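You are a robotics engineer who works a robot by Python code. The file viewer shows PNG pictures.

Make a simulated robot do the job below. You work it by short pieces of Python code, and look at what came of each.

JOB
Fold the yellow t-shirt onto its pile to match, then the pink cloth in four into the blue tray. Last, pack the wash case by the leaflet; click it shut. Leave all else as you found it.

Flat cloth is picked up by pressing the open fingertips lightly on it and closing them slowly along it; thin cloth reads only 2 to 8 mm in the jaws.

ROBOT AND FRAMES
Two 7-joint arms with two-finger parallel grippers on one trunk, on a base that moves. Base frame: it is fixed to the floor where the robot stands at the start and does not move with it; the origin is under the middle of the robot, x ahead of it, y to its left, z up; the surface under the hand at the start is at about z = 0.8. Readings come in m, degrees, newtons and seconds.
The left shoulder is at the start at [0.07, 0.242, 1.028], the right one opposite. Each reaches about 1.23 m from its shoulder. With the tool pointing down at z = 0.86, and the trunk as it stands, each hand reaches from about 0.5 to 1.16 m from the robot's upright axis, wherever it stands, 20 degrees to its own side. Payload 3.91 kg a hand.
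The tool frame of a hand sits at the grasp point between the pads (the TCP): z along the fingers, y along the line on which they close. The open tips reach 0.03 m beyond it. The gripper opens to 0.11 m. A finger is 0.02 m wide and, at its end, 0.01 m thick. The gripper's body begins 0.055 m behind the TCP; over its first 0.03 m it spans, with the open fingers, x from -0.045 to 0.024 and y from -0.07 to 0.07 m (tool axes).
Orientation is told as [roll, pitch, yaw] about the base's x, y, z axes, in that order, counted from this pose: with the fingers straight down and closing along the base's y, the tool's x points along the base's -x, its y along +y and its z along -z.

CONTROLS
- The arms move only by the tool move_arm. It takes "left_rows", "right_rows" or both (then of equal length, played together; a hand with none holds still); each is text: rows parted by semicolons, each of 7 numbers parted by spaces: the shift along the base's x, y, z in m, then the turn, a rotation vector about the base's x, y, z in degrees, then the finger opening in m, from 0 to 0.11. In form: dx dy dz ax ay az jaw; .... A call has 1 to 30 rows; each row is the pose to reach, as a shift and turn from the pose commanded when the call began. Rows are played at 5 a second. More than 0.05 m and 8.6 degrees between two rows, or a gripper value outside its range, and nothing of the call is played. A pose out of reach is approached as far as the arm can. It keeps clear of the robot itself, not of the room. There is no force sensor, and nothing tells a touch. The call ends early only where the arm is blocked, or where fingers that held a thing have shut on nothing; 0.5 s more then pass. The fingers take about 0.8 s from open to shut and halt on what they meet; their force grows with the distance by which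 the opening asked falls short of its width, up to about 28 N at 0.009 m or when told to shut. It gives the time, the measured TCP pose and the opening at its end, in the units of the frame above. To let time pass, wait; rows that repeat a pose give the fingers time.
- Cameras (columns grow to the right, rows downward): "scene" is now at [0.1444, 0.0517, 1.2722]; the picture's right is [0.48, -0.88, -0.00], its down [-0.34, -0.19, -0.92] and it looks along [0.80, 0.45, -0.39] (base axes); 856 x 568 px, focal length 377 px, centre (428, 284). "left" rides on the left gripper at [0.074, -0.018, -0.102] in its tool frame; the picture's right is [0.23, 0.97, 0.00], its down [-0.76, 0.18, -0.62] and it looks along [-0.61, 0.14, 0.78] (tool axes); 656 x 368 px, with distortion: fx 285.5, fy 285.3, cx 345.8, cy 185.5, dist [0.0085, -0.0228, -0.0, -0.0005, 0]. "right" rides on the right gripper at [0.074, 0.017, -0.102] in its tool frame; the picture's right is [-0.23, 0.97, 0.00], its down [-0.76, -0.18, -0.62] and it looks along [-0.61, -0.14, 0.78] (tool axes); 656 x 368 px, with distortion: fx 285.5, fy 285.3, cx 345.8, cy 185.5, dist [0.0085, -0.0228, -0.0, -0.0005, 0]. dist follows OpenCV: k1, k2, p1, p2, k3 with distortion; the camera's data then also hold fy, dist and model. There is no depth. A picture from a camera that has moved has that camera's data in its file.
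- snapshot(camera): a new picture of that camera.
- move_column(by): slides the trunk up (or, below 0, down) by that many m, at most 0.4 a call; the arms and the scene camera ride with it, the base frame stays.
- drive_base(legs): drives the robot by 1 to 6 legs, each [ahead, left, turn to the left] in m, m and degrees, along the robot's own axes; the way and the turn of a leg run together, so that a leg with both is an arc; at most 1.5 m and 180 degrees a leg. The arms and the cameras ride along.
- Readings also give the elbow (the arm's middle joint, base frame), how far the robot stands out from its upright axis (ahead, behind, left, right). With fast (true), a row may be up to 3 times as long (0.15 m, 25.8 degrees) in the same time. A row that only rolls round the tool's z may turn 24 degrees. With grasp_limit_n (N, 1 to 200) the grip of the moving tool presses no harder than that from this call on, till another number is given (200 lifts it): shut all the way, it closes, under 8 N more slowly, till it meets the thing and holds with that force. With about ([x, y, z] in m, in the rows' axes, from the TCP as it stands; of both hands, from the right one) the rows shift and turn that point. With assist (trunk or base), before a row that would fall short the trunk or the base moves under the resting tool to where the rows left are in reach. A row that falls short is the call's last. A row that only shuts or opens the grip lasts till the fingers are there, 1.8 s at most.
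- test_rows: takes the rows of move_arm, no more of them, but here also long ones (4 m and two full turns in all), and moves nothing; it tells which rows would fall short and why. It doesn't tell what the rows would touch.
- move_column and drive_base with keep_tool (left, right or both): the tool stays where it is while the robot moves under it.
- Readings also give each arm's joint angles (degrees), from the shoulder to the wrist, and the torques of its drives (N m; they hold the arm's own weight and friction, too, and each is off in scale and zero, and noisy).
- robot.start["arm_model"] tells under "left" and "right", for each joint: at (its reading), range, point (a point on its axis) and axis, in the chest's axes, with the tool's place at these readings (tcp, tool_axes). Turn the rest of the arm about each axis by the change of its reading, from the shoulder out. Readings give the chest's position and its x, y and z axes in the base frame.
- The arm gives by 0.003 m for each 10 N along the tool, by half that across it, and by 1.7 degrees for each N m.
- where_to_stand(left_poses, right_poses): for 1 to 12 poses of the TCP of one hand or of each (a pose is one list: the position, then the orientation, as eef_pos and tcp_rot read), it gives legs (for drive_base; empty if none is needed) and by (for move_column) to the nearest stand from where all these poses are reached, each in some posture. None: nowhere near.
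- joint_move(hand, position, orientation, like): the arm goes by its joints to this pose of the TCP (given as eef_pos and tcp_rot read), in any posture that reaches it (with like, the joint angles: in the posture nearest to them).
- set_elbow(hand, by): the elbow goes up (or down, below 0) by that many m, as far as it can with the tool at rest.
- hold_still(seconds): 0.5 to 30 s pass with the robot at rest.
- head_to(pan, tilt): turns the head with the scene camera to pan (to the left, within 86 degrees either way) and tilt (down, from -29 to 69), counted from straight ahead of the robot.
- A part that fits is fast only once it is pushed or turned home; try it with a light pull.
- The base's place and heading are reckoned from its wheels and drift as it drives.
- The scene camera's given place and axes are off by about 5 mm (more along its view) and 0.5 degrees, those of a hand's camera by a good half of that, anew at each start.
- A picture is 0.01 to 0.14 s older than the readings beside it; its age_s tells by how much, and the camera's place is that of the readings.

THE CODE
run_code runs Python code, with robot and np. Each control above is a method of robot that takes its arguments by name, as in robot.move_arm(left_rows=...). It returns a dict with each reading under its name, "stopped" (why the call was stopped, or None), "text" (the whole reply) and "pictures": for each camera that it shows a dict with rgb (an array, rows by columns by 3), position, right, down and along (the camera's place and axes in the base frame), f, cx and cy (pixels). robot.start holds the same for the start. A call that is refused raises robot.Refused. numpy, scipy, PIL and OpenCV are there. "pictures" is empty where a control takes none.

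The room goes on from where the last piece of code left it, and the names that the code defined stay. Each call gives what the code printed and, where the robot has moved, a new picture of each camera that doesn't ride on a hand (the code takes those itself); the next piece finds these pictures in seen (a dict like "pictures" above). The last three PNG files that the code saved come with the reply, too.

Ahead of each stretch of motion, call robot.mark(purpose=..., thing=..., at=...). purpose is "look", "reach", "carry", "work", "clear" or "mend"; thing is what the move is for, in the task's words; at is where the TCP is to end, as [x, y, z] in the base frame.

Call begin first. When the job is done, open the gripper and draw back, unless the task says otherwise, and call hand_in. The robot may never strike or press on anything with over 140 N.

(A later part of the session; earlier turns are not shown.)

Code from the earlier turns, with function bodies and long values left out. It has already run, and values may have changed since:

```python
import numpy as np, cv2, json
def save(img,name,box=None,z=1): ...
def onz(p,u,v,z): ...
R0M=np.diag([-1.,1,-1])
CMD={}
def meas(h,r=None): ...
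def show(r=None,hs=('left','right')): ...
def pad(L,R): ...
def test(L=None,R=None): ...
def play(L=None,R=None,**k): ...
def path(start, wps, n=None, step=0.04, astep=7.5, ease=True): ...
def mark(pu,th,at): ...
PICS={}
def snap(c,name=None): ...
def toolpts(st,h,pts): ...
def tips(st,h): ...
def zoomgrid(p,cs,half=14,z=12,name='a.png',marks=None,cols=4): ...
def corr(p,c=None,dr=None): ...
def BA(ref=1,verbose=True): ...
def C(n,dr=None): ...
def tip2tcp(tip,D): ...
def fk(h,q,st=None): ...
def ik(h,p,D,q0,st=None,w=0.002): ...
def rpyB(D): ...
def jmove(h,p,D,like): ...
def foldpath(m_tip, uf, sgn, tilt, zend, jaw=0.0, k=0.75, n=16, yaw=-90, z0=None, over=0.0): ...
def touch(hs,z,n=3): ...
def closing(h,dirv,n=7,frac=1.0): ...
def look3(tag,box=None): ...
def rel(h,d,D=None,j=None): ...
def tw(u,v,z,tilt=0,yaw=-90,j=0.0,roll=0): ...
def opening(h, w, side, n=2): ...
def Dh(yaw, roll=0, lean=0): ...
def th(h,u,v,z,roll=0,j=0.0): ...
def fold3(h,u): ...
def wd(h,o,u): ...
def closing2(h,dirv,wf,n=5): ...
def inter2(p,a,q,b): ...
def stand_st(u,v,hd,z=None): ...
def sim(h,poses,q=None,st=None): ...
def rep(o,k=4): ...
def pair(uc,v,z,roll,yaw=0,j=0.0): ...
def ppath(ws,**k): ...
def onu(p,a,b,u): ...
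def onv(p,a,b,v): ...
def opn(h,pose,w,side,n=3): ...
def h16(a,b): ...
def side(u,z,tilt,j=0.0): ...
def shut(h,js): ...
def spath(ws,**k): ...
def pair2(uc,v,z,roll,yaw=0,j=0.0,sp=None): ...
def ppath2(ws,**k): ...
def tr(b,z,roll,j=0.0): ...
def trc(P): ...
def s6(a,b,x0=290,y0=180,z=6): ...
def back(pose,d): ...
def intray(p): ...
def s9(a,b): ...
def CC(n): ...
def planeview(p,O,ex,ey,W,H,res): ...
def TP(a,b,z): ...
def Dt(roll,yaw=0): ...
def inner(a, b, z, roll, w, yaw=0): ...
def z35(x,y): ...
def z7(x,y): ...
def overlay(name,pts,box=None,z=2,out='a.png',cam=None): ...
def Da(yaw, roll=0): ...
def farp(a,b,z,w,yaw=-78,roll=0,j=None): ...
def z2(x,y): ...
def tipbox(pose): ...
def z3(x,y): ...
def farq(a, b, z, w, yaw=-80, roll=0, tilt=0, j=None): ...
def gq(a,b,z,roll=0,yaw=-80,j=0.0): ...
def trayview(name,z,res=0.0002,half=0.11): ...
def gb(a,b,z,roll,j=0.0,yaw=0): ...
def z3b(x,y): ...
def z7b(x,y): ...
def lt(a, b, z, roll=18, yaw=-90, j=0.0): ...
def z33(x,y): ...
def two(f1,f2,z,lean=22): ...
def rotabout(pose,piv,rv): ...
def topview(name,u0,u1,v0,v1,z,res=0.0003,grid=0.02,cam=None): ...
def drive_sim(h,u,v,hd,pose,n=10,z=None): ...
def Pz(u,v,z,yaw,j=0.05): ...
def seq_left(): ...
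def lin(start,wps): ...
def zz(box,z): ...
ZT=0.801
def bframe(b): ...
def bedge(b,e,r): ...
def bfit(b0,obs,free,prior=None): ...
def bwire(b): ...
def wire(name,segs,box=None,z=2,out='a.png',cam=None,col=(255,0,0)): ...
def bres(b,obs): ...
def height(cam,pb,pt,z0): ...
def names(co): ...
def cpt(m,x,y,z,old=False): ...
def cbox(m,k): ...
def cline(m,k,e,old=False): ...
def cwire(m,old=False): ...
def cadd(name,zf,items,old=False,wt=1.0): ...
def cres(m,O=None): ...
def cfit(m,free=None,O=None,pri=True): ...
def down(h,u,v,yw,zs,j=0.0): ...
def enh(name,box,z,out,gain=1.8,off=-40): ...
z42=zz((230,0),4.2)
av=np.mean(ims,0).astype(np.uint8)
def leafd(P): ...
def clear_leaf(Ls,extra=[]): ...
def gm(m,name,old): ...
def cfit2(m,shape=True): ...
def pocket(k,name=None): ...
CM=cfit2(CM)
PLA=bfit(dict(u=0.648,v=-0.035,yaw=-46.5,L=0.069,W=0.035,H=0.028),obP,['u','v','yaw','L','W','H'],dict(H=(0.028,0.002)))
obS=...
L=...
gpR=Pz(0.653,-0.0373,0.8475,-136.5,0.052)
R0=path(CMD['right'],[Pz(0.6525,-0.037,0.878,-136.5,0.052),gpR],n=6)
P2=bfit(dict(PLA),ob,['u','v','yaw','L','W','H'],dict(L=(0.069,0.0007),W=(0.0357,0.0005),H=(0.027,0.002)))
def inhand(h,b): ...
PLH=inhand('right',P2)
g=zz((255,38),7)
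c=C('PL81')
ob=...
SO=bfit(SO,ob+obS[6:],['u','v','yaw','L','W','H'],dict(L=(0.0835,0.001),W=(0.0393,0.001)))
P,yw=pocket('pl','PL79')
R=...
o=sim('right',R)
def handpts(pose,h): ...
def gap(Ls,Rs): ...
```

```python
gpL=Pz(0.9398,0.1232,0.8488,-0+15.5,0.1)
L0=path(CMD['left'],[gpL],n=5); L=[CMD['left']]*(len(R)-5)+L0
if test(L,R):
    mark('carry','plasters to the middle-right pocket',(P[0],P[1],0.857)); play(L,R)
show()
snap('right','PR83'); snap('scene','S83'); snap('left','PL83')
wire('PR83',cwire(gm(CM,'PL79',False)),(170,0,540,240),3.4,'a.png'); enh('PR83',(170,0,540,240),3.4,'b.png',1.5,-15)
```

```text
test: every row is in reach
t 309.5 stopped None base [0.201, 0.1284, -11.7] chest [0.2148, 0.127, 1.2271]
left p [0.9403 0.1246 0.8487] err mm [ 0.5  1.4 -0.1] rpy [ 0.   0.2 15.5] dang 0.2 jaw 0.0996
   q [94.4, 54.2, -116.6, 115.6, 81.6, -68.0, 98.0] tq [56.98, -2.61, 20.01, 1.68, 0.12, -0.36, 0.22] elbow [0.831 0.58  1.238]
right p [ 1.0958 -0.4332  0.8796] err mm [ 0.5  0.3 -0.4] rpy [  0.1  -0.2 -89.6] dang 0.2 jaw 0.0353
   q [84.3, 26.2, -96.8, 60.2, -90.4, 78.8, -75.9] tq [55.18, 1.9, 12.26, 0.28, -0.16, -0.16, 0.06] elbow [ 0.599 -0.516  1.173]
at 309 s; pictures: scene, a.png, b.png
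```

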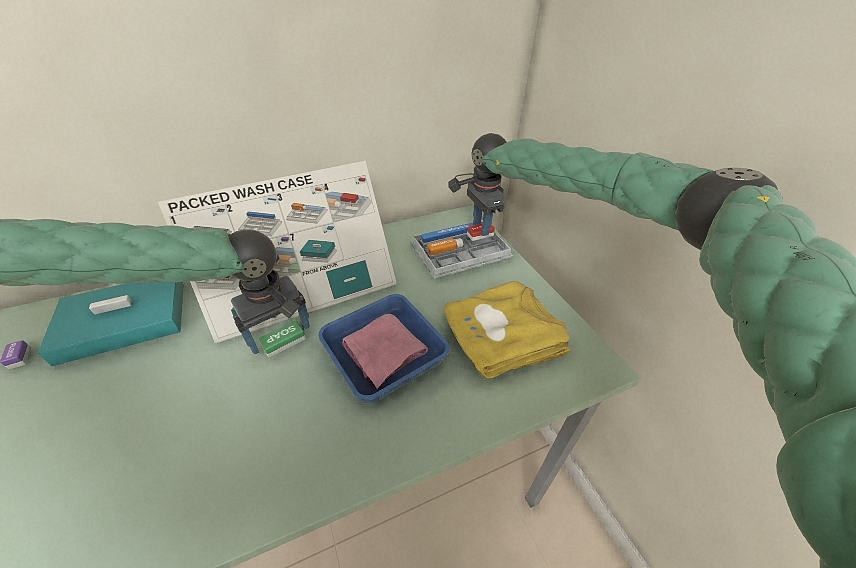

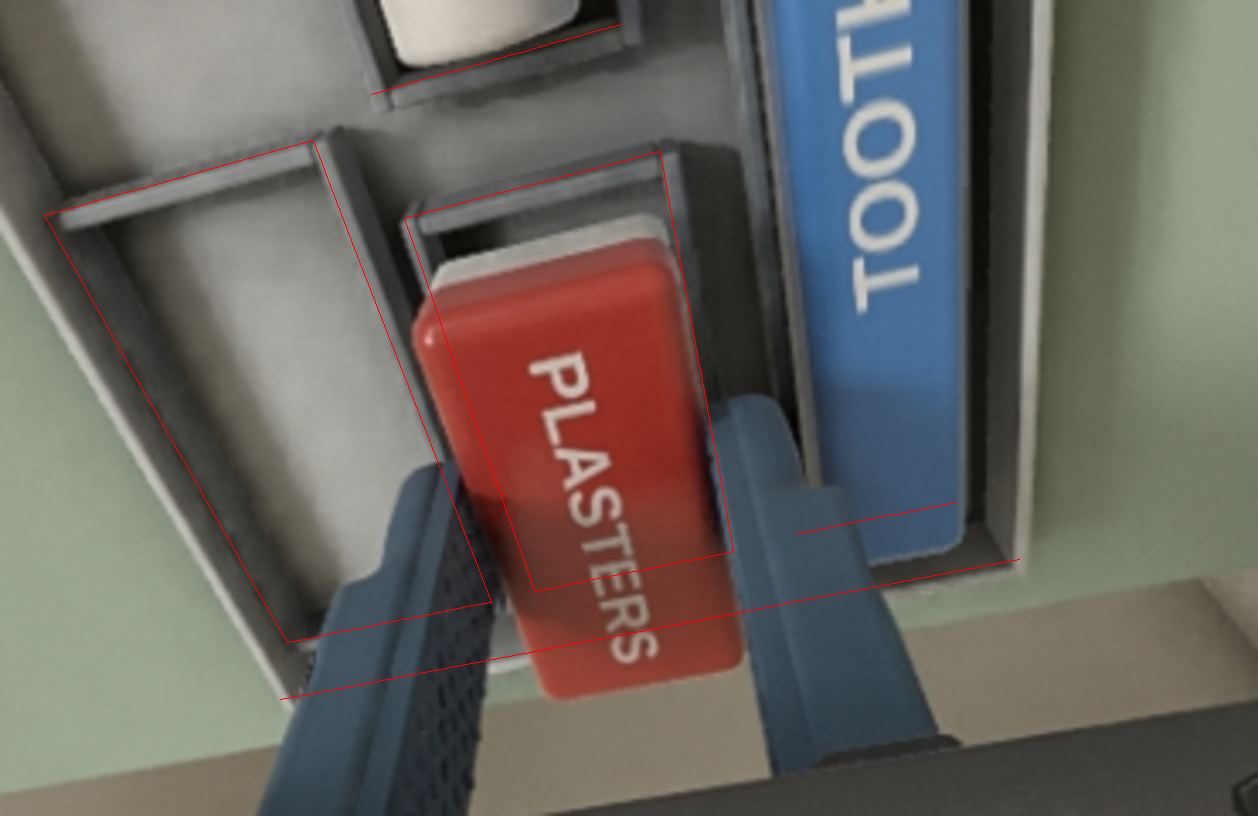

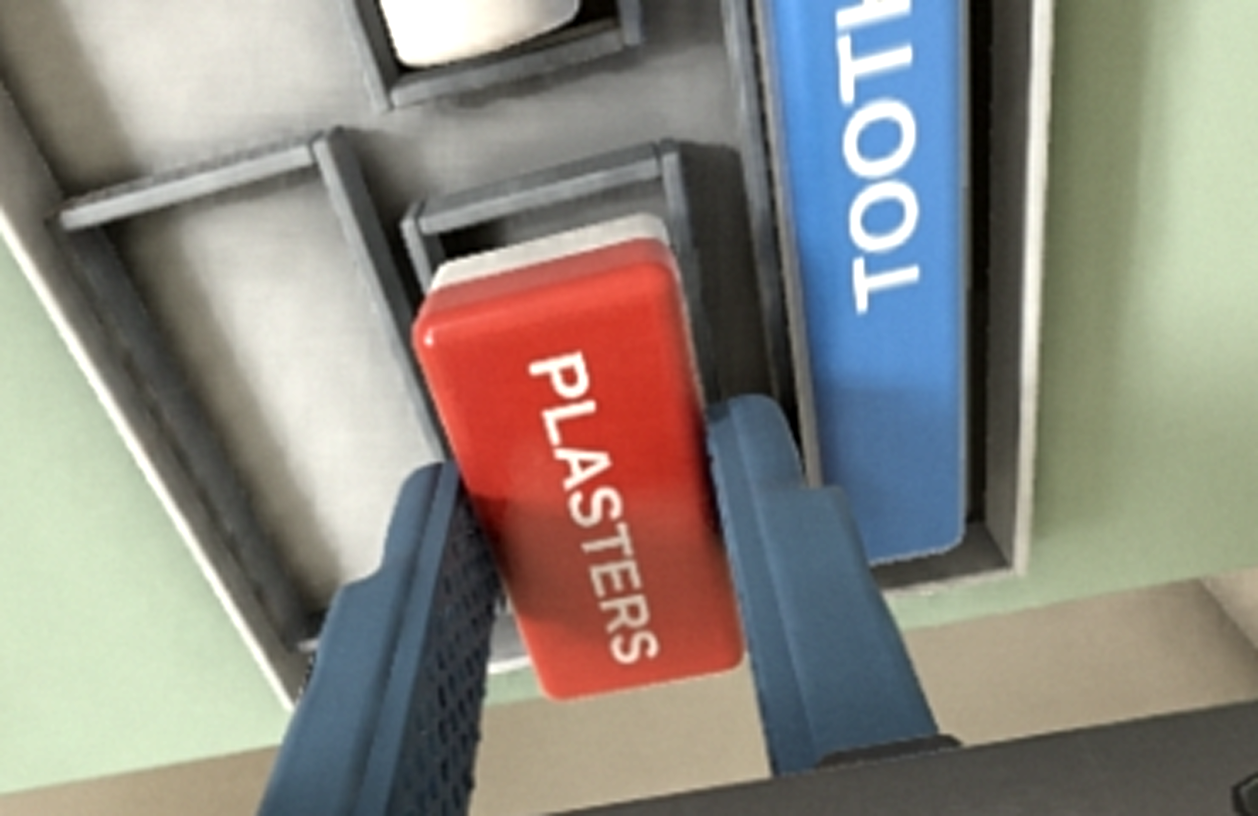

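```python
z17=zz((170,0),3.4)
cadd('PR83',z17,[('rim','F',1042,10),('rim','FR',1022,571),('rim','R',890,594),('rim','R',510,665),('rim','N',10,228),('rim','N',290,695),('so','L',80,217),('so','L',300,155),('so','F',323,160),('so','F',432,445),('pl','L',440,220),('pl','L',650,168),('pl','N',412,235),('pl','N',425,280),('pl','F',670,175),('pl','F',682,250),('sh','NR',382,100),('sh','FR',630,35),('tb','N',735,10),('tb','N',775,340),('so','R',312,645)])
CM=cfit2(CM); P,yw=pocket('pl','PR83'); p,D,j=meas('right'); M=D.as_matrix()@R0M
item=p+M@PLH[0]; print('pocket',P,yw,'item',item)
d=P[:2]-item[:2]; print(d); U,V=CMD['right'][0][:2]+d; Y=-90+yw-0.15
if np.abs(d).max()<0.004:
    play(None,down('right',U,V,Y,(0.874,0.868,0.8635))); show(hs=('right',))
    e=meas('right')[0][2]-CMD['right'][0][2]
    if e<0.0005:
        play([gpL,(gpL[0],gpL[1],0.0),(gpL[0],gpL[1],0.0)],down('right',U,V,Y,(0.859,0.8558,0.8558)),grasp_limit_n=9); show()
snap('right','PR84'); snap('scene','S84'); snap('left','PL84'); enh('PR84',(170,0,540,240),3.4,'b.png',1.5,-15); save(PICS['S84']['rgb'],'c.png',(410,200,522,285),11)
```

```text
{'zr': 0.8263, 'zp': 0.8201, 'hu': 0.077, 'hv': 0.1105, 'tbN': 0.0365, 'tbF': 0.067, 'tbL': 0.0982, 'tbR': -0.0979, 'shN': -0.0162, 'shF': 0.0216, 'shL': 0.0993, 'shR': -0.0061, 'plN': -0.0181, 'plF': 0.0235, 'plL': -0.0238, 'plR': -0.0992, 'soN': -0.0727, 'soF': -0.0273, 'soL': -0.01, 'soR': -0.1, 'flN': -0.0653, 'flF': -0.0291, 'flL': 0.0873, 'flR': 0.032}
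{'PL73': [-0.52, 0.5, 0.14], 'PL74': [-0.09, 0.08, 0.02], 'PL76': [1.09, 0.09, 0.01], 'PL79': [1.24, 1.07, 0.2], 'PR83': [2.16, -0.56, -0.01], 'old': [-5.81, 2.1, -0.09]}
rms 0.46 [('PR66', 'fl', 'L', -1.4), ('PL73', 'tb', 'N', 1.5), ('PL74', 'rim', 'F', -1.4), ('PL74', 'rim', 'F', -1.4), ('PL74', 'rim', 'F', 1.5), ('PL76', 'rim', 'L', 1.5), ('PL79', 'sh', 'F', -1.6), ('PR83', 'rim', 'N', -1.8)]
pocket [ 1.09581787 -0.4351505   0.82007998] 0.48748519822226755 item [ 1.09740646 -0.43403315  0.83320274]
[-0.00158858 -0.00111735]
t 310.6 stopped None base [0.201, 0.1284, -11.7] chest [0.2144, 0.1272, 1.2271]
right p [ 1.0948 -0.4344  0.8631] err mm [ 1.1  0.2 -0.4] rpy [  0.1  -0.3 -89.7] dang 0.3 jaw 0.0353
   q [83.3, 26.0, -97.0, 59.6, -90.8, 77.8, -76.1] tq [55.97, 2.24, 14.98, -0.57, 0.15, -0.25, 0.16] elbow [ 0.6   -0.514  1.165]
t 311.8 stopped None base [0.2009, 0.1284, -11.7] chest [0.2139, 0.1272, 1.2271]
left p [0.9405 0.1244 0.8487] err mm [ 0.7  1.2 -0.1] rpy [-0.1 -0.1 15.5] dang 0.1 jaw 0.0878
   q [94.3, 54.1, -116.5, 115.6, 81.2, -67.9, 98.2] tq [54.3, -4.19, 20.49, 2.64, 0.4, -0.1, 0.15] elbow [0.831 0.58  1.237]
right p [ 1.0945 -0.4339  0.8567] err mm [0.8 0.7 0.9] rpy [  0.1  -0.2 -89.6] dang 0.2 jaw 0.0353
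   q [82.9, 25.8, -97.0, 59.2, -90.9, 77.5, -76.2] tq [53.52, 0.52, 12.61, -0.66, -0.16, -0.16, 0.17] elbow [ 0.601 -0.513  1.161]
at 312 s; pictures: scene, b.png, c.png
```

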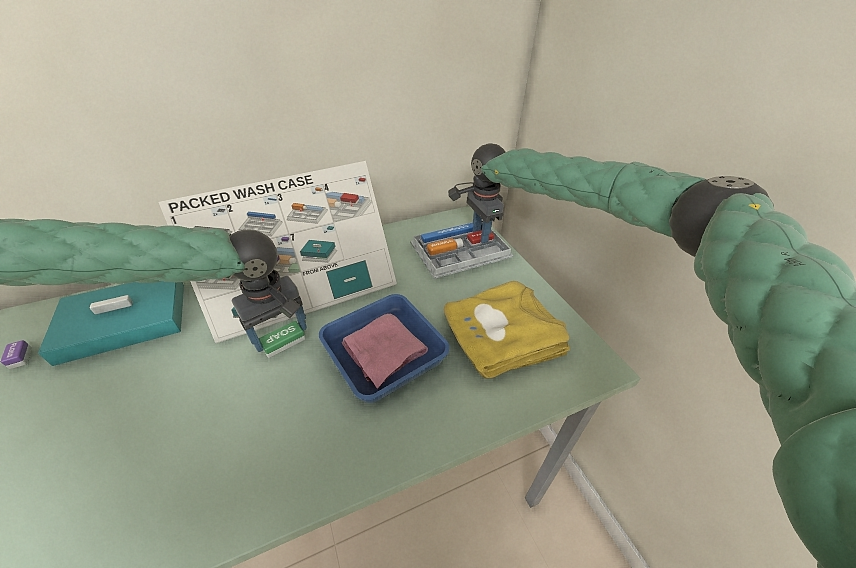

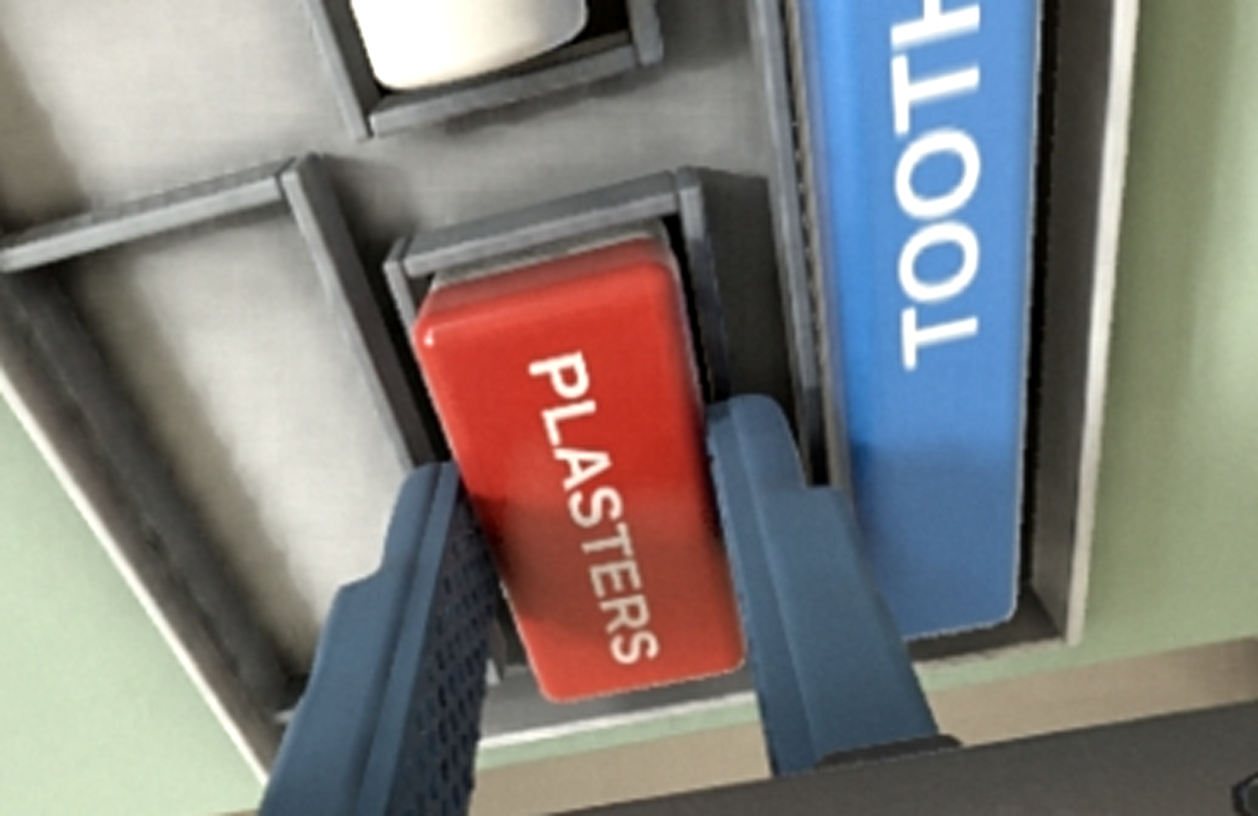

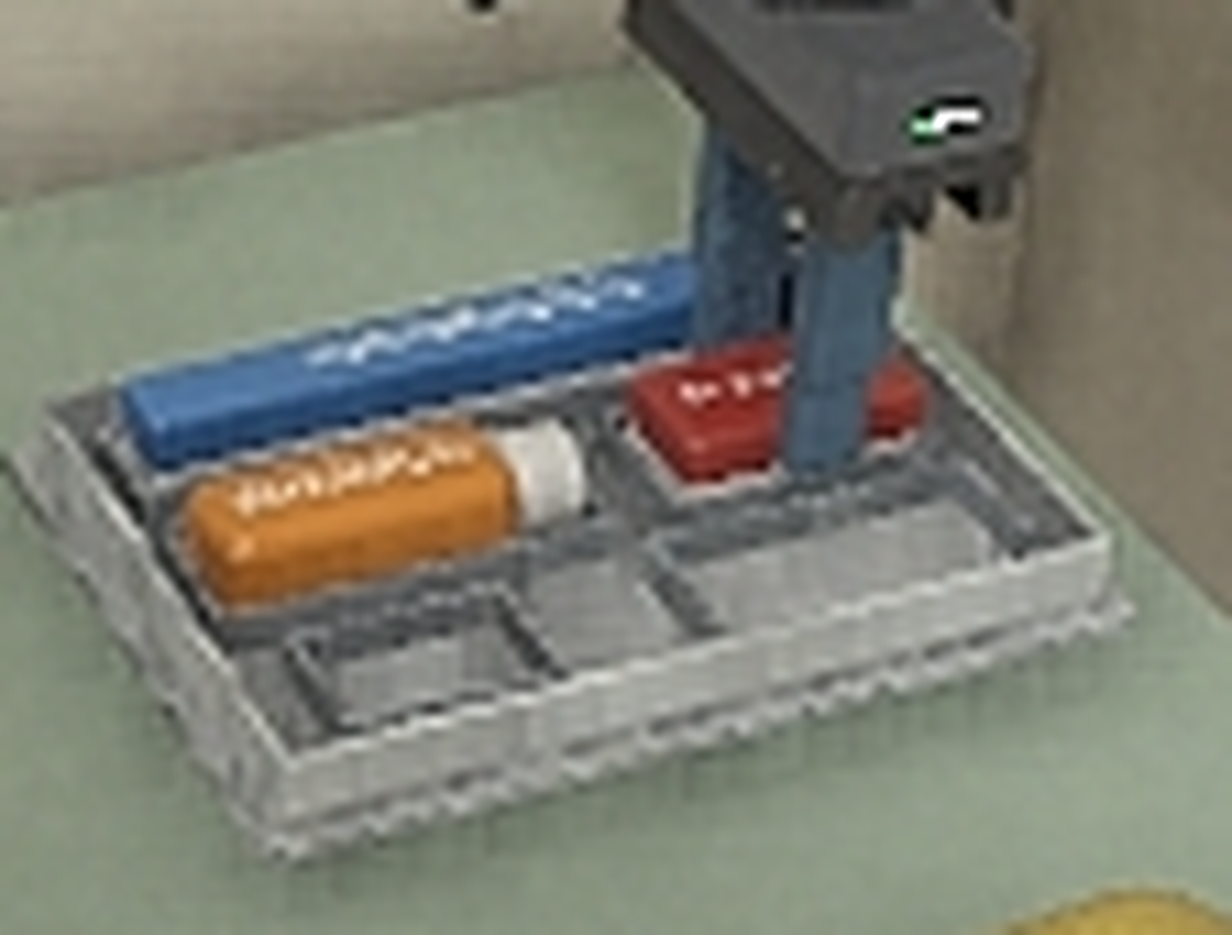

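```python
mark('clear','plasters',(1.094,-0.434,0.89))
play(None,[Pz(U,V,0.8565,Y,0.041)]*3); show()
snap('left','PL84')
save(PICS['PL84']['rgb'],'a.png',(235,55,445,200),5.7)
P,yw=pocket('so','PL79'); print(P,yw)
R=path(CMD['right'],[Pz(U-0.001,V+0.001,0.888,Y,0.041),Pz(1.02,-0.32,0.935,-92,0.041),Pz(0.88,-0.16,0.945,-98,0.041),Pz(0.66,-0.05,0.905,-110,0.041)])
L0=path(CMD['left'],[Pz(0.938,0.12,0.885,15,0),Pz(0.925,0.03,0.935,10,0),Pz(0.935,-0.18,0.945,4,0),Pz(1.0,-0.36,0.925,1,0),Pz(P[0]-0.002,P[1]+0.004,0.895,0.5,0),Pz(P[0],P[1],0.881,0.5,0)])
for k in (8,10,12):
    L=[CMD['left']]*k+L0; print(k,len(L),len(R),min(gap(L,R)))
print(min(x[2][1] for x in sim('right',R)),min(clear_leaf(L0)),min(clear_leaf(R))); rep(sim('left',L0))
```

```text
t 313.0 stopped None base [0.201, 0.1284, -11.7] chest [0.2142, 0.1271, 1.2271]
left p [0.9405 0.124  0.8488] err mm [ 0.7  0.8 -0. ] rpy [ 0.   0.1 15.5] dang 0.1 jaw 0.0836
   q [94.3, 54.1, -116.5, 115.6, 81.5, -68.0, 98.0] tq [54.36, -1.96, 19.99, 1.53, 0.2, 0.32, -0.11] elbow [0.832 0.58  1.237]
right p [ 1.0946 -0.4342  0.8561] err mm [ 1.   0.4 -0.4] rpy [  0.   -0.3 -89.6] dang 0.3 jaw 0.0414
   q [82.9, 25.7, -97.0, 59.2, -90.9, 77.5, -76.3] tq [56.47, 0.88, 15.63, 0.27, -0.02, -0.11, 0.21] elbow [ 0.601 -0.513  1.161]
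[ 1.04232651 -0.42761653  0.82007998] 0.6964231391293628
8 28 20 0.007
10 30 20 0.009
12 32 20 0.029
-0.555634638237271 0.018 0.095
   [  96.   55. -116.  116.   83.  -69.   97.] 0.0 [0.833 0.578 1.246]
   [  99.   48. -113.  116.   88.  -73.   98.] 0.0 [0.859 0.527 1.274]
   [  97.   32. -109.  105.   92.  -74.   98.] 0.0 [0.903 0.377 1.277]
   [  94.   14. -106.   84.   96.  -76.   91.] 0.0 [0.903 0.208 1.256]
   [  90.   -0. -104.   57.   98.  -78.   77.] 0.0 [0.863 0.077 1.215]
   [  86.   -8. -105.   42.   98.  -77.   70.] 0.0 [0.829 0.016 1.18 ]
at 313 s; pictures: scene, a.png
```

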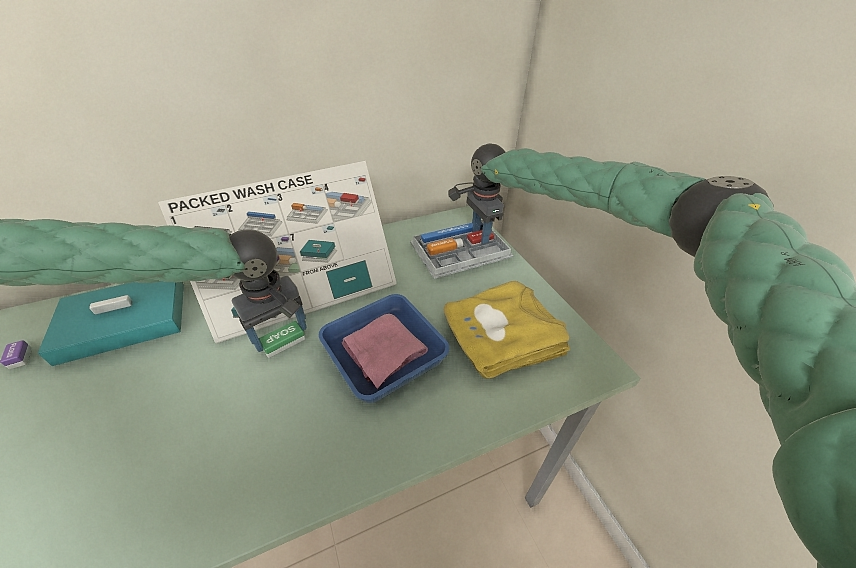

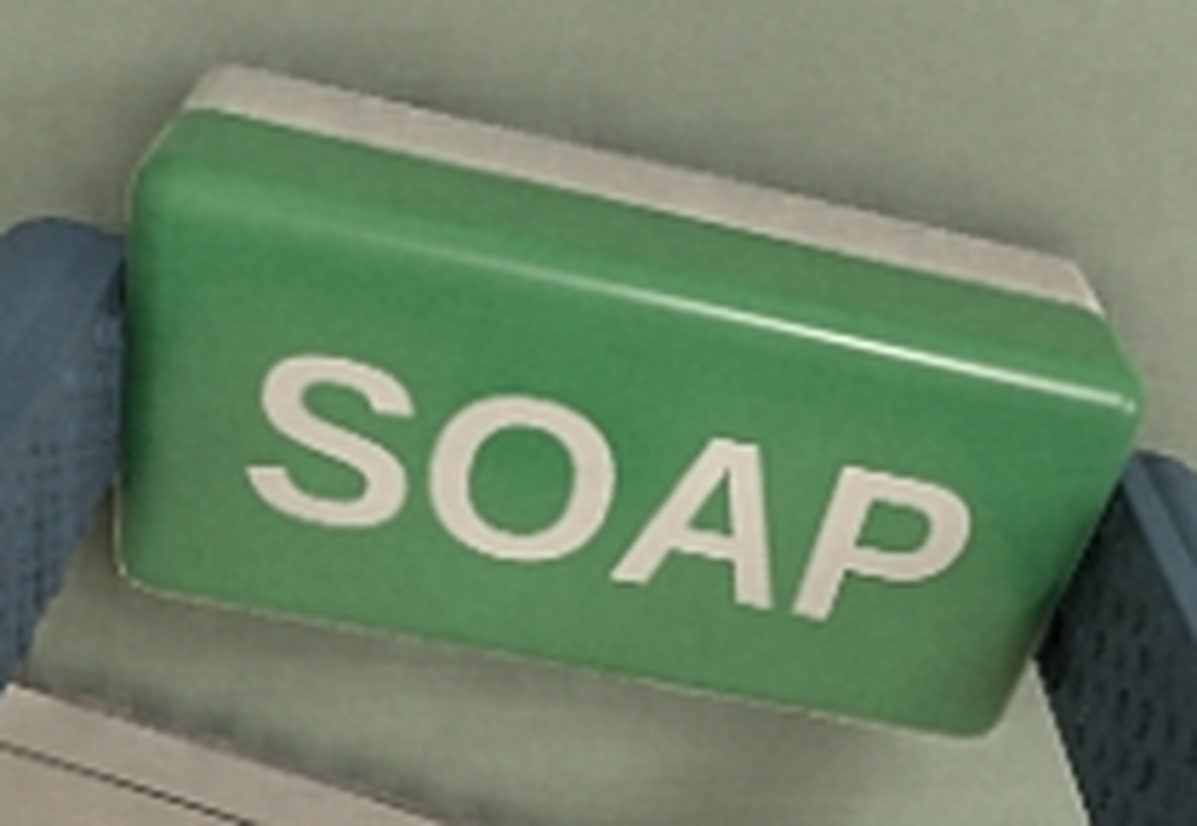

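```python
g=zz((235,55),5.7); c=C('PL84')
ob=[(c,g(260,70),(0,-1,-1),0.001),(c,g(1055,252),(0,-1,-1),0.001),(c,g(127,215),(-1,0,1),0.003),(c,g(114,530),(-1,0,1),0.003),(c,g(1138,440),(1,0,1),0.003),(c,g(1012,705),(1,0,1),0.003),(c,g(175,597),(0,1,1),0.003),(c,g(940,738),(0,1,1),0.003)]
S2=bfit(dict(SO),ob,['u','v','yaw','L','W','H'],dict(L=(0.0838,0.0005),W=(0.0392,0.0007),H=(0.0284,0.001)))
SOH=inhand('left',S2); print(SOH)
R=path(CMD['right'],[Pz(U-0.001,V+0.001,0.888,Y,0.041),Pz(1.03,-0.315,0.935,-92,0.041),Pz(0.89,-0.145,0.945,-98,0.041),Pz(0.655,-0.045,0.905,-105,0.041)])
L=[CMD['left']]*15+L0; print(len(L),len(R),gap(L,R),min(x[2][1] for x in sim('right',R)))
if min(gap(L,R))>0.05 and test(L,R):
    play(L[:15],R[:15]); mark('carry','soap to the front-right pocket',(P[0],P[1],0.858)); play(L[15:],R[15:])
show()
snap('left','PL85'); snap('scene','S85')
wire('PL85',cwire(gm(CM,'PL79',False)),(190,0,600,240),3.05,'a.png'); enh('PL85',(190,0,600,240),3.05,'b.png',1.4,-15)
```

```text
{'u': 0.9401, 'v': 0.1248, 'yaw': 15.6519, 'L': 0.0838, 'W': 0.0392, 'H': 0.0284} 
 sd {'u': 0.0004, 'v': 0.0003, 'yaw': 0.4268, 'L': 0.0004, 'W': 0.0005, 'H': 0.0006} 
 res [-0.1  0.2 -0.1  0.   0.1 -0.1 -0.1  0.1 -0.1  0.1 -0. ]
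(array([6.19481026e-06, 8.64452860e-04, 4.78000836e-02]), np.float64(0.15193193873082578))
35 20 [0.407, 0.406, 0.395, 0.373, 0.341, 0.303, 0.267, 0.229, 0.189, 0.154, 0.129, 0.11, 0.1, 0.093, 0.082, 0.075, 0.075, 0.083, 0.09, 0.106, 0.1, 0.094, 0.101, 0.116, 0.129, 0.153, 0.186, 0.224, 0.26, 0.292, 0.32, 0.348, 0.371, 0.386, 0.392] -0.5450553245347445
test: every row is in reach
t 322.3 stopped None base [0.2009, 0.1284, -11.7] chest [0.2138, 0.1226, 1.2269]
left p [ 1.0419 -0.4292  0.881 ] err mm [-0.4 -1.6 -0. ] rpy [ 0.2 -0.1  0.5] dang 0.2 jaw 0.0836
   q [86.5, -7.6, -105.1, 42.7, 97.9, -77.2, 70.3] tq [86.32, -2.97, 15.96, -4.32, 0.14, -0.02, -0.01] elbow [0.827 0.023 1.185]
right p [ 0.656  -0.0445  0.9049] err mm [ 1.   0.5 -0.1] rpy [ 0.00e+00 -1.00e-01 -1.05e+02] dang 0.1 jaw 0.0414
   q [84.8, 28.0, -102.6, 133.9, -104.3, 82.9, 12.5] tq [38.97, 3.09, 12.36, 3.7, 0.14, -0.19, 0.11] elbow [ 0.587 -0.529  1.175]
at 322 s; pictures: scene, a.png, b.png
```

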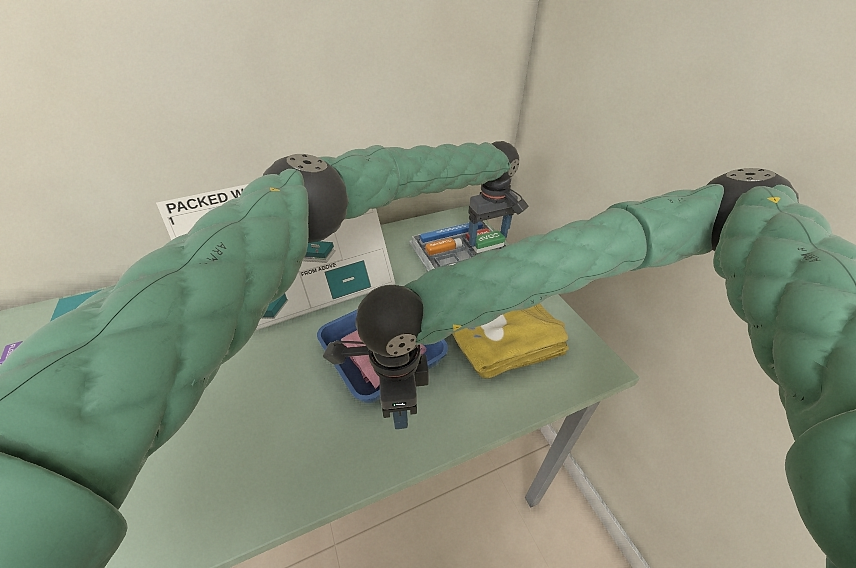

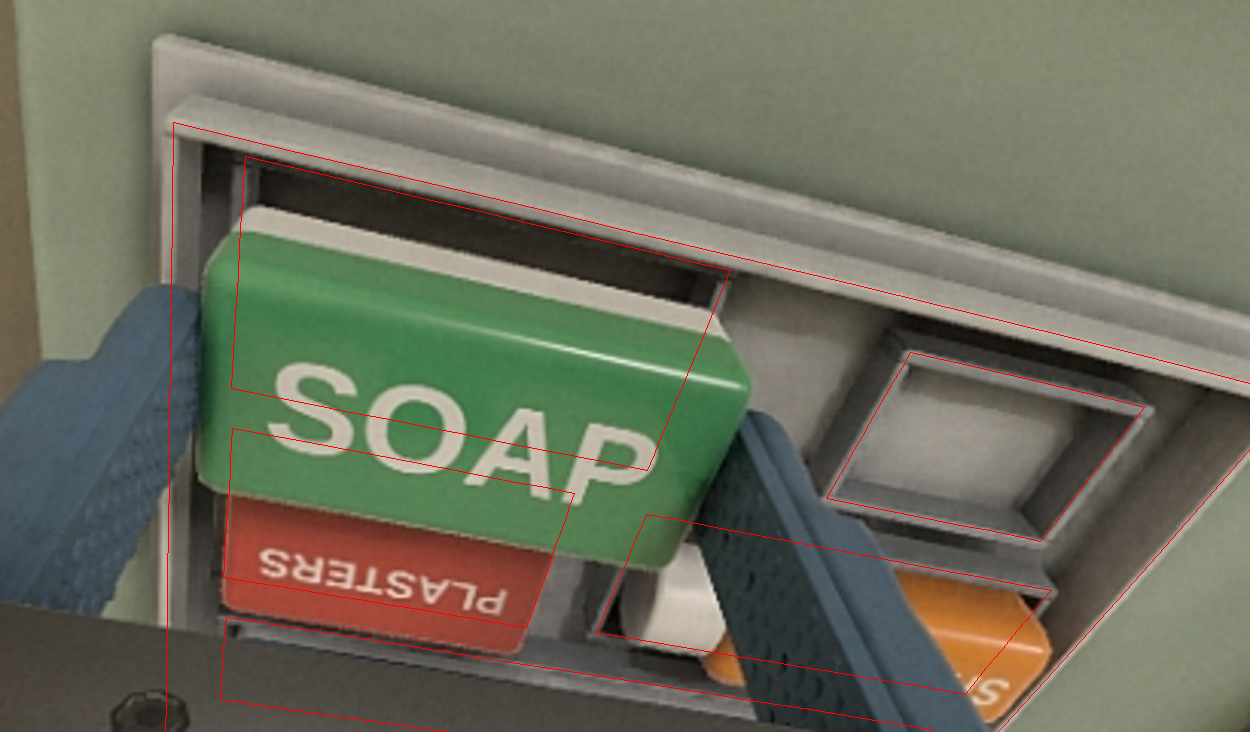

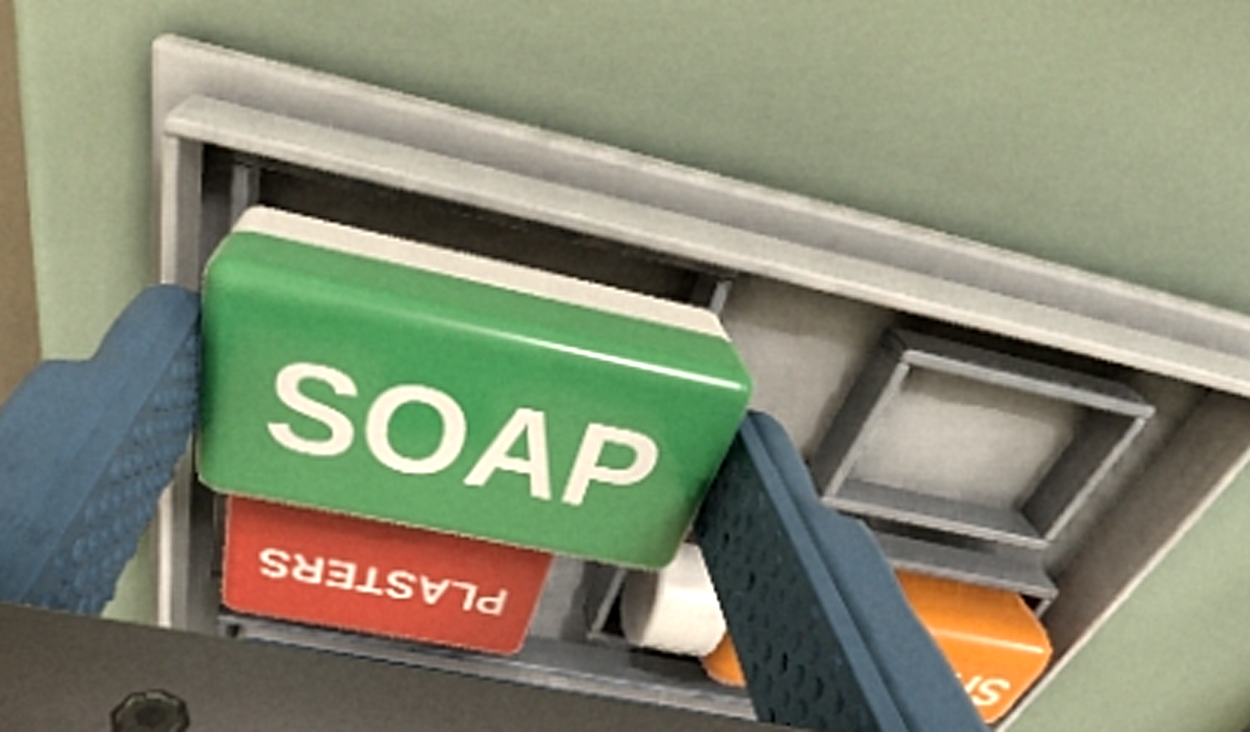

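```python
z305=zz((190,0),3.05)
cadd('PL85',z305,[('rim','NR',171,127),('rim','N',700,263),('rim','N',1240,385),('rim','R',169,270),('rim','R',164,610),('rim','L',1240,462),('rim','L',1010,722),('so','R',240,185),('so','L',722,295),('fl','NR',906,357),('fl','NL',1146,411),('fl','FR',828,500),('fl','FL',1042,543),('sh','NL',1050,595),('sh','FR',595,634),('tb','NR',226,621),('tb','N',740,700)])
CM=cfit2(CM); P,yw=pocket('so','PL85'); p,D,j=meas('left'); M=D.as_matrix()@R0M
item=p+M@SOH[0]; print('pocket',P,yw,'item',item)
d=P[:2]-item[:2]; print(d); U,V=CMD['left'][0][:2]+d; Y=yw-0.15
if np.abs(d).max()<0.004:
    play(down('left',U,V,Y,(0.876,0.870,0.865)),None); show(hs=('left',))
    e=meas('left')[0][2]-CMD['left'][0][2]
    if e<0.0008:
        play(down('left',U,V,Y,(0.860,0.8570)),None); show(hs=('left',))
snap('left','PL86'); snap('scene','S86'); enh('PL86',(190,0,600,240),3.05,'b.png',1.4,-15)
```

```text
{'zr': 0.8265, 'zp': 0.8204, 'hu': 0.0769, 'hv': 0.1107, 'tbN': 0.0364, 'tbF': 0.0669, 'tbL': 0.0983, 'tbR': -0.0976, 'shN': -0.0162, 'shF': 0.0215, 'shL': 0.0995, 'shR': -0.006, 'plN': -0.0181, 'plF': 0.0235, 'plL': -0.0237, 'plR': -0.0988, 'soN': -0.0726, 'soF': -0.0273, 'soL': -0.0098, 'soR': -0.1001, 'flN': -0.0652, 'flF': -0.0292, 'flL': 0.0877, 'flR': 0.0321}
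{'PL73': [-0.54, 0.48, 0.12], 'PL74': [0.0, 0.11, 0.03], 'PL76': [1.08, 0.04, 0.01], 'PL79': [1.31, 0.87, 0.2], 'PL85': [2.0, 0.97, 0.22], 'PR83': [2.21, -0.56, 0.03], 'old': [-6.15, 2.21, -0.08]}
rms 0.48 [('PR66', 'fl', 'L', -1.2), ('PL73', 'tb', 'N', 1.4), ('PL74', 'rim', 'F', -1.4), ('PL74', 'rim', 'F', -1.3), ('PL74', 'rim', 'F', 1.5), ('PL76', 'rim', 'L', 1.6), ('PL79', 'rim', 'N', 1.2), ('PL79', 'sh', 'F', -1.6), ('PR83', 'rim', 'N', -1.7), ('PL85', 'rim', 'N', -2.5)]
pocket [ 1.04315531 -0.42767268  0.82036078] 0.7129040600281628 item [ 1.04198943 -0.42815779  0.83320329]
[0.00116588 0.00048511]
t 323.2 stopped None base [0.201, 0.1284, -11.7] chest [0.2138, 0.1226, 1.2269]
left p [ 1.0436 -0.429   0.8654] err mm [ 0.1 -1.9  0.4] rpy [ 0.2 -0.1  0.5] dang 0.2 jaw 0.0836
   q [85.3, -8.0, -105.1, 41.3, 97.3, -76.6, 69.6] tq [88.04, -3.52, 14.21, -2.8, 0.27, -0.09, 0.12] elbow [0.824 0.019 1.175]
t 324.1 stopped None base [0.201, 0.1284, -11.7] chest [0.2138, 0.1228, 1.2269]
left p [ 1.043  -0.4288  0.8572] err mm [-0.5 -1.7  0.2] rpy [ 0.2 -0.1  0.5] dang 0.2 jaw 0.0836
   q [84.7, -8.2, -105.1, 41.0, 96.9, -76.3, 69.5] tq [86.86, -4.55, 14.12, -3.14, 0.31, 0.04, 0.0] elbow [0.823 0.017 1.169]
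at 324 s; pictures: scene, b.png
```

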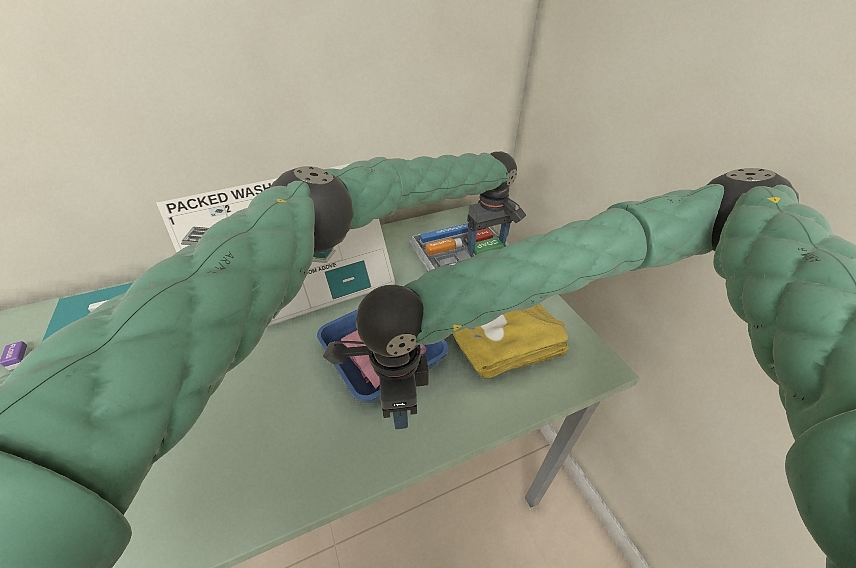

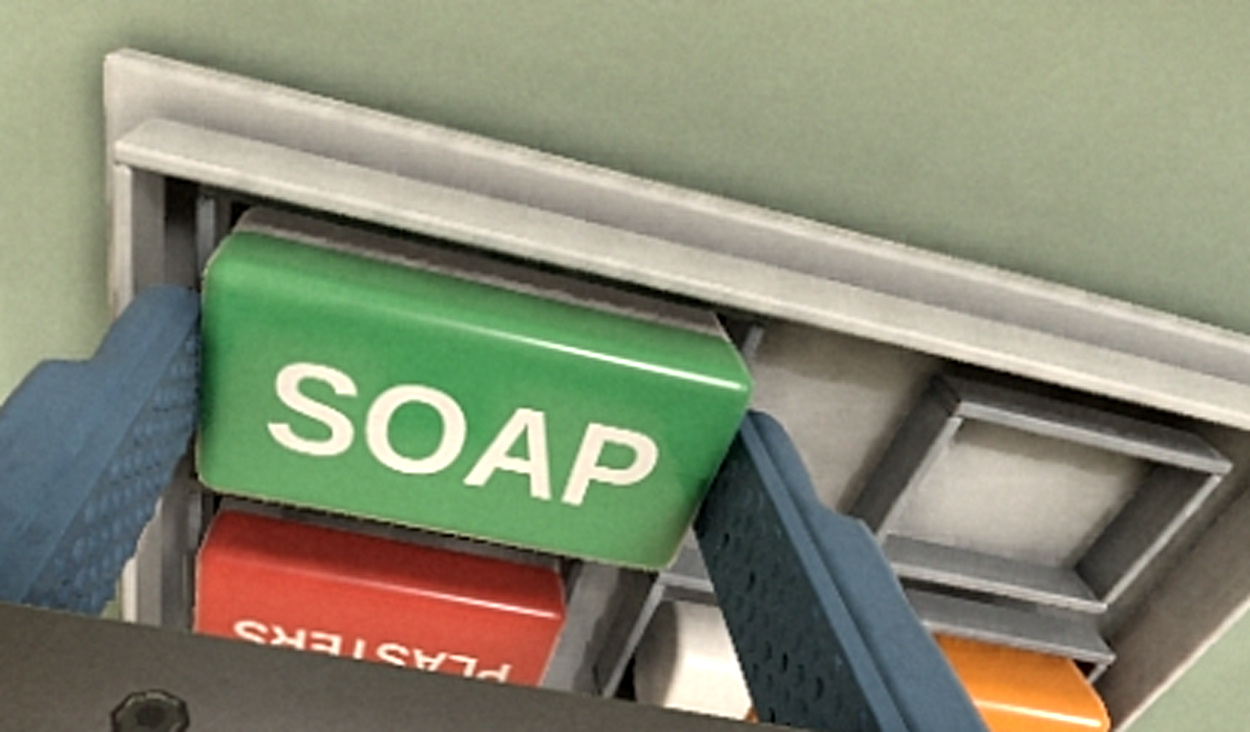

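```python
save(av,'a.png',(0,330,45,375),20); save(PICS['S81']['rgb'],'b.png',(30,262,200,375),7)
```

```text
at 324 s; pictures: a.png, b.png
```

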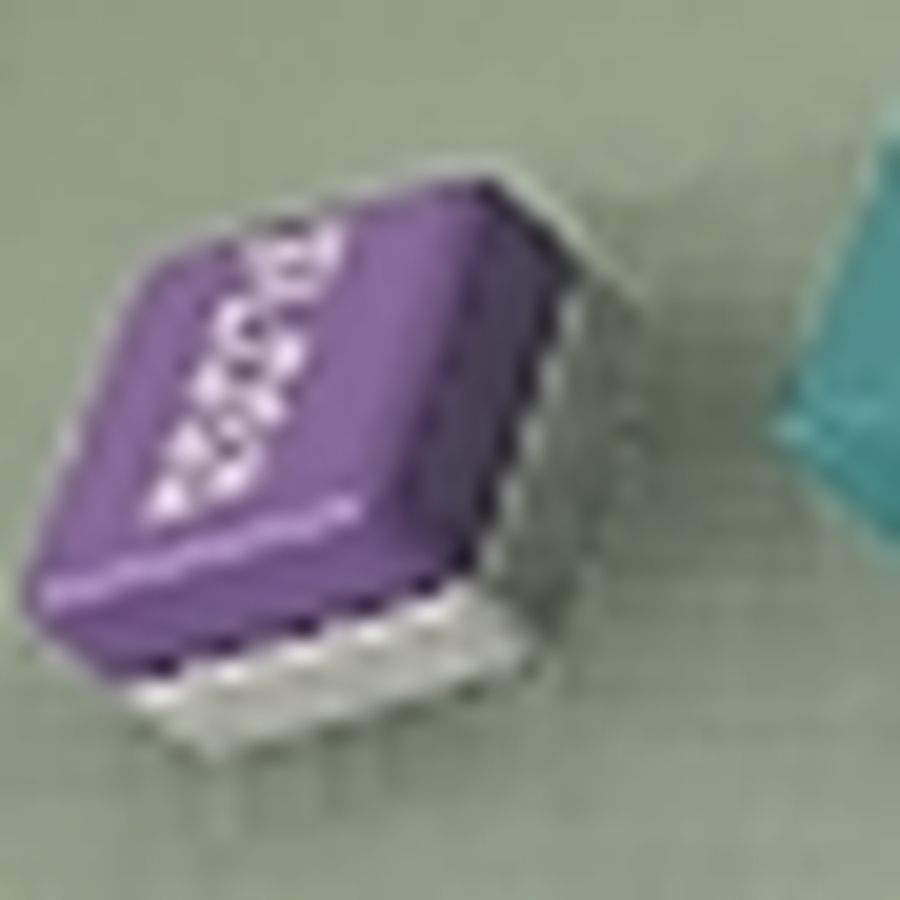

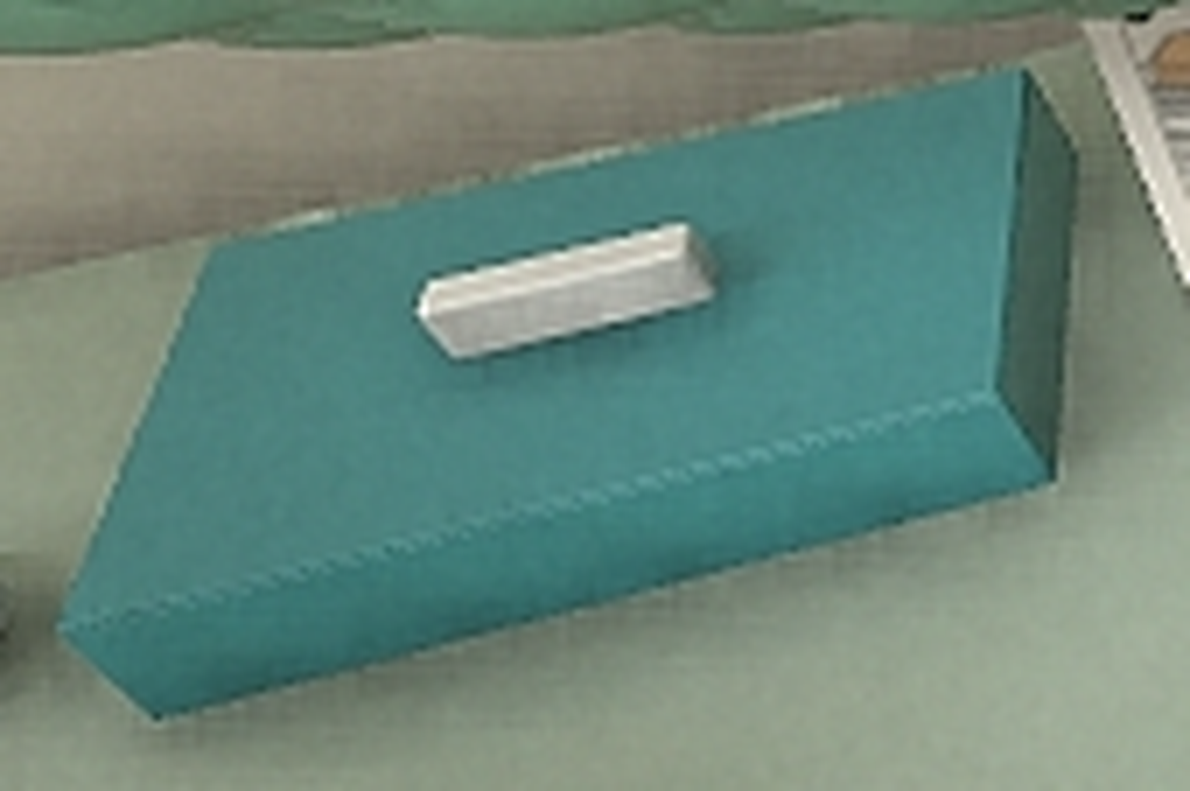

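```python
s20=zz((0,330),20); cS=dict(C('S77'),wt=1.0)
obF=[(cS,s20(230,757),(-1,0,-1),0.001),(cS,s20(520,667),(-1,0,-1),0.001),(cS,s20(190,243),(1,0,1),0.003),(cS,s20(470,168),(1,0,1),0.003),(cS,s20(135,285),(0,-1,1),0.003),(cS,s20(33,560),(0,-1,1),0.003),(cS,s20(565,620),(0,1,-1),0.001),(cS,s20(655,340),(0,1,-1),0.001)]
FL=bfit(dict(u=1.09,v=0.635,yaw=-90,L=0.049,W=0.03,H=0.028),obF,['u','v','yaw','H'],dict(H=(0.028,0.002)))
s7=zz((30,262),7); cS=dict(C('S81'),wt=0.7); c7=C('PL77'); c2=C('PL72'); a2=zz((0,0),2)
obL=[(cS,s7(165,720),(0,-1,-1),0),(cS,s7(1050,484),(0,-1,-1),0),(cS,s7(70,627),(0,-1,1),0),(cS,s7(990,395),(0,-1,1),0),(cS,s7(220,243),(0,1,1),0),(cS,s7(1020,70),(0,1,1),0),(cS,s7(205,255),(1,0,1),0),(cS,s7(62,622),(1,0,1),0),(cS,s7(1023,80),(-1,0,1),0),(cS,s7(997,385),(-1,0,1),0),(cS,s7(1078,160),(-1,0,-1),0),(cS,s7(1056,475),(-1,0,-1),0),
(c7,z42(722,527),(0,-1,-1),0),(c7,z42(1040,0),(0,-1,-1),0),(c7,z42(905,828),(-1,0,1),0),(c7,z42(1255,960),(-1,0,1),0),(c2,a2(1074,296),(-1,-1,0),0),(c2,a2(1163,383),(-1,-1,0),0),(c2,a2(1170,384),(-1,0,1),0),(c2,a2(1310,414),(-1,0,1),0)]
LID=bfit(dict(u=1.135,v=0.445,yaw=0.7,L=0.23,W=0.165,H=0.04),obL,['u','v','yaw','L','W','H'])
zt=ZT+LID['H']
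print('handle',height(C('S81'),s7(460,359),s7(420,316),zt),height(C('S81'),s7(716,295),s7(685,250),zt),onz(C('S81'),*s7(555,253),zt+0.02))
mark('clear','soap',(U,V,0.89))
play([Pz(U,V+0.0018,0.8575,Y,0.0895)]*3,None); print(meas('left')[2])
yf=FL['yaw']+90
L=path(CMD['left'],[Pz(U-0.001,V+0.003,0.888,Y,0.0895),Pz(0.985,-0.33,0.93,0,0.08),Pz(0.925,-0.08,0.945,0,0.06),Pz(0.925,0.27,0.945,0,0.05),Pz(1.0,0.53,0.93,yf,0.048),Pz(FL['u'],FL['v'],0.885,yf,0.048)])
print(len(L),min(clear_leaf(L)),min(gap(L,[CMD['right']]*len(L)))); rep(sim('left',L))
```

```text
{'u': 1.0985, 'v': 0.6224, 'yaw': -85.4058, 'L': 0.049, 'W': 0.03, 'H': 0.0274} 
 sd {'u': 0.0026, 'v': 0.0021, 'yaw': 5.192, 'H': 0.0016} 
 res [ 0.  -0.1 -0.  -0.1 -0.2 -0.3 -0.3 -0.2 -0.3]
{'u': 1.1359, 'v': 0.4457, 'yaw': 0.2675, 'L': 0.2295, 'W': 0.1616, 'H': 0.0416} 
 sd {'u': 0.0028, 'v': 0.002, 'yaw': 0.4243, 'L': 0.0042, 'W': 0.0055, 'H': 0.0012} 
 res [ 0.6  0.2 -0.4 -0.3  0.1 -0.1  0.2 -0.2  0.2  0.5  0.4  0.5 -0.4  0.5
  0.3  0.7  0.  -0.5 -0.2 -0.5]
handle (array([1.13  , 0.4791, 0.8426]), np.float64(0.0193), np.float64(0.0006)) (array([1.1323, 0.4117, 0.8426]), np.float64(0.0194), np.float64(0.0005)) [1.14487577 0.44715371 0.86261507]
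0.0897
36 0.061 0.093
   [  86.   -7. -104.   43.   98.  -77.   70.] 0.0 [0.833 0.02  1.18 ]
   [  90.    2. -104.   62.   97.  -77.   79.] 0.0 [0.873 0.098 1.223]
   [  94.   15. -106.   85.   95.  -76.   88.] 0.0 [0.903 0.215 1.254]
   [  97.   31. -108.  104.   92.  -74.   92.] 0.0 [0.904 0.361 1.274]
   [  99.   49. -111.  117.   89.  -74.   87.] 0.0 [0.854 0.53  1.277]
   [ 102.   70. -114.  123.   86.  -76.   73.] 0.0 [0.741 0.687 1.261]
   [ 103.   86. -115.  120.   85.  -79.   56.] 0.0 [0.622 0.773 1.234]
   [ 103.   91. -115.  109.   87.  -79.   43.] 0.0 [0.581 0.793 1.224]
   [ 102.   88. -116.   97.   89.  -76.   33.] 0.0 [0.6   0.784 1.227]
   [ 100.   84. -117.   86.   93.  -72.   26.] 0.0 [0.637 0.765 1.231]
at 325 s; pictures: scene
```

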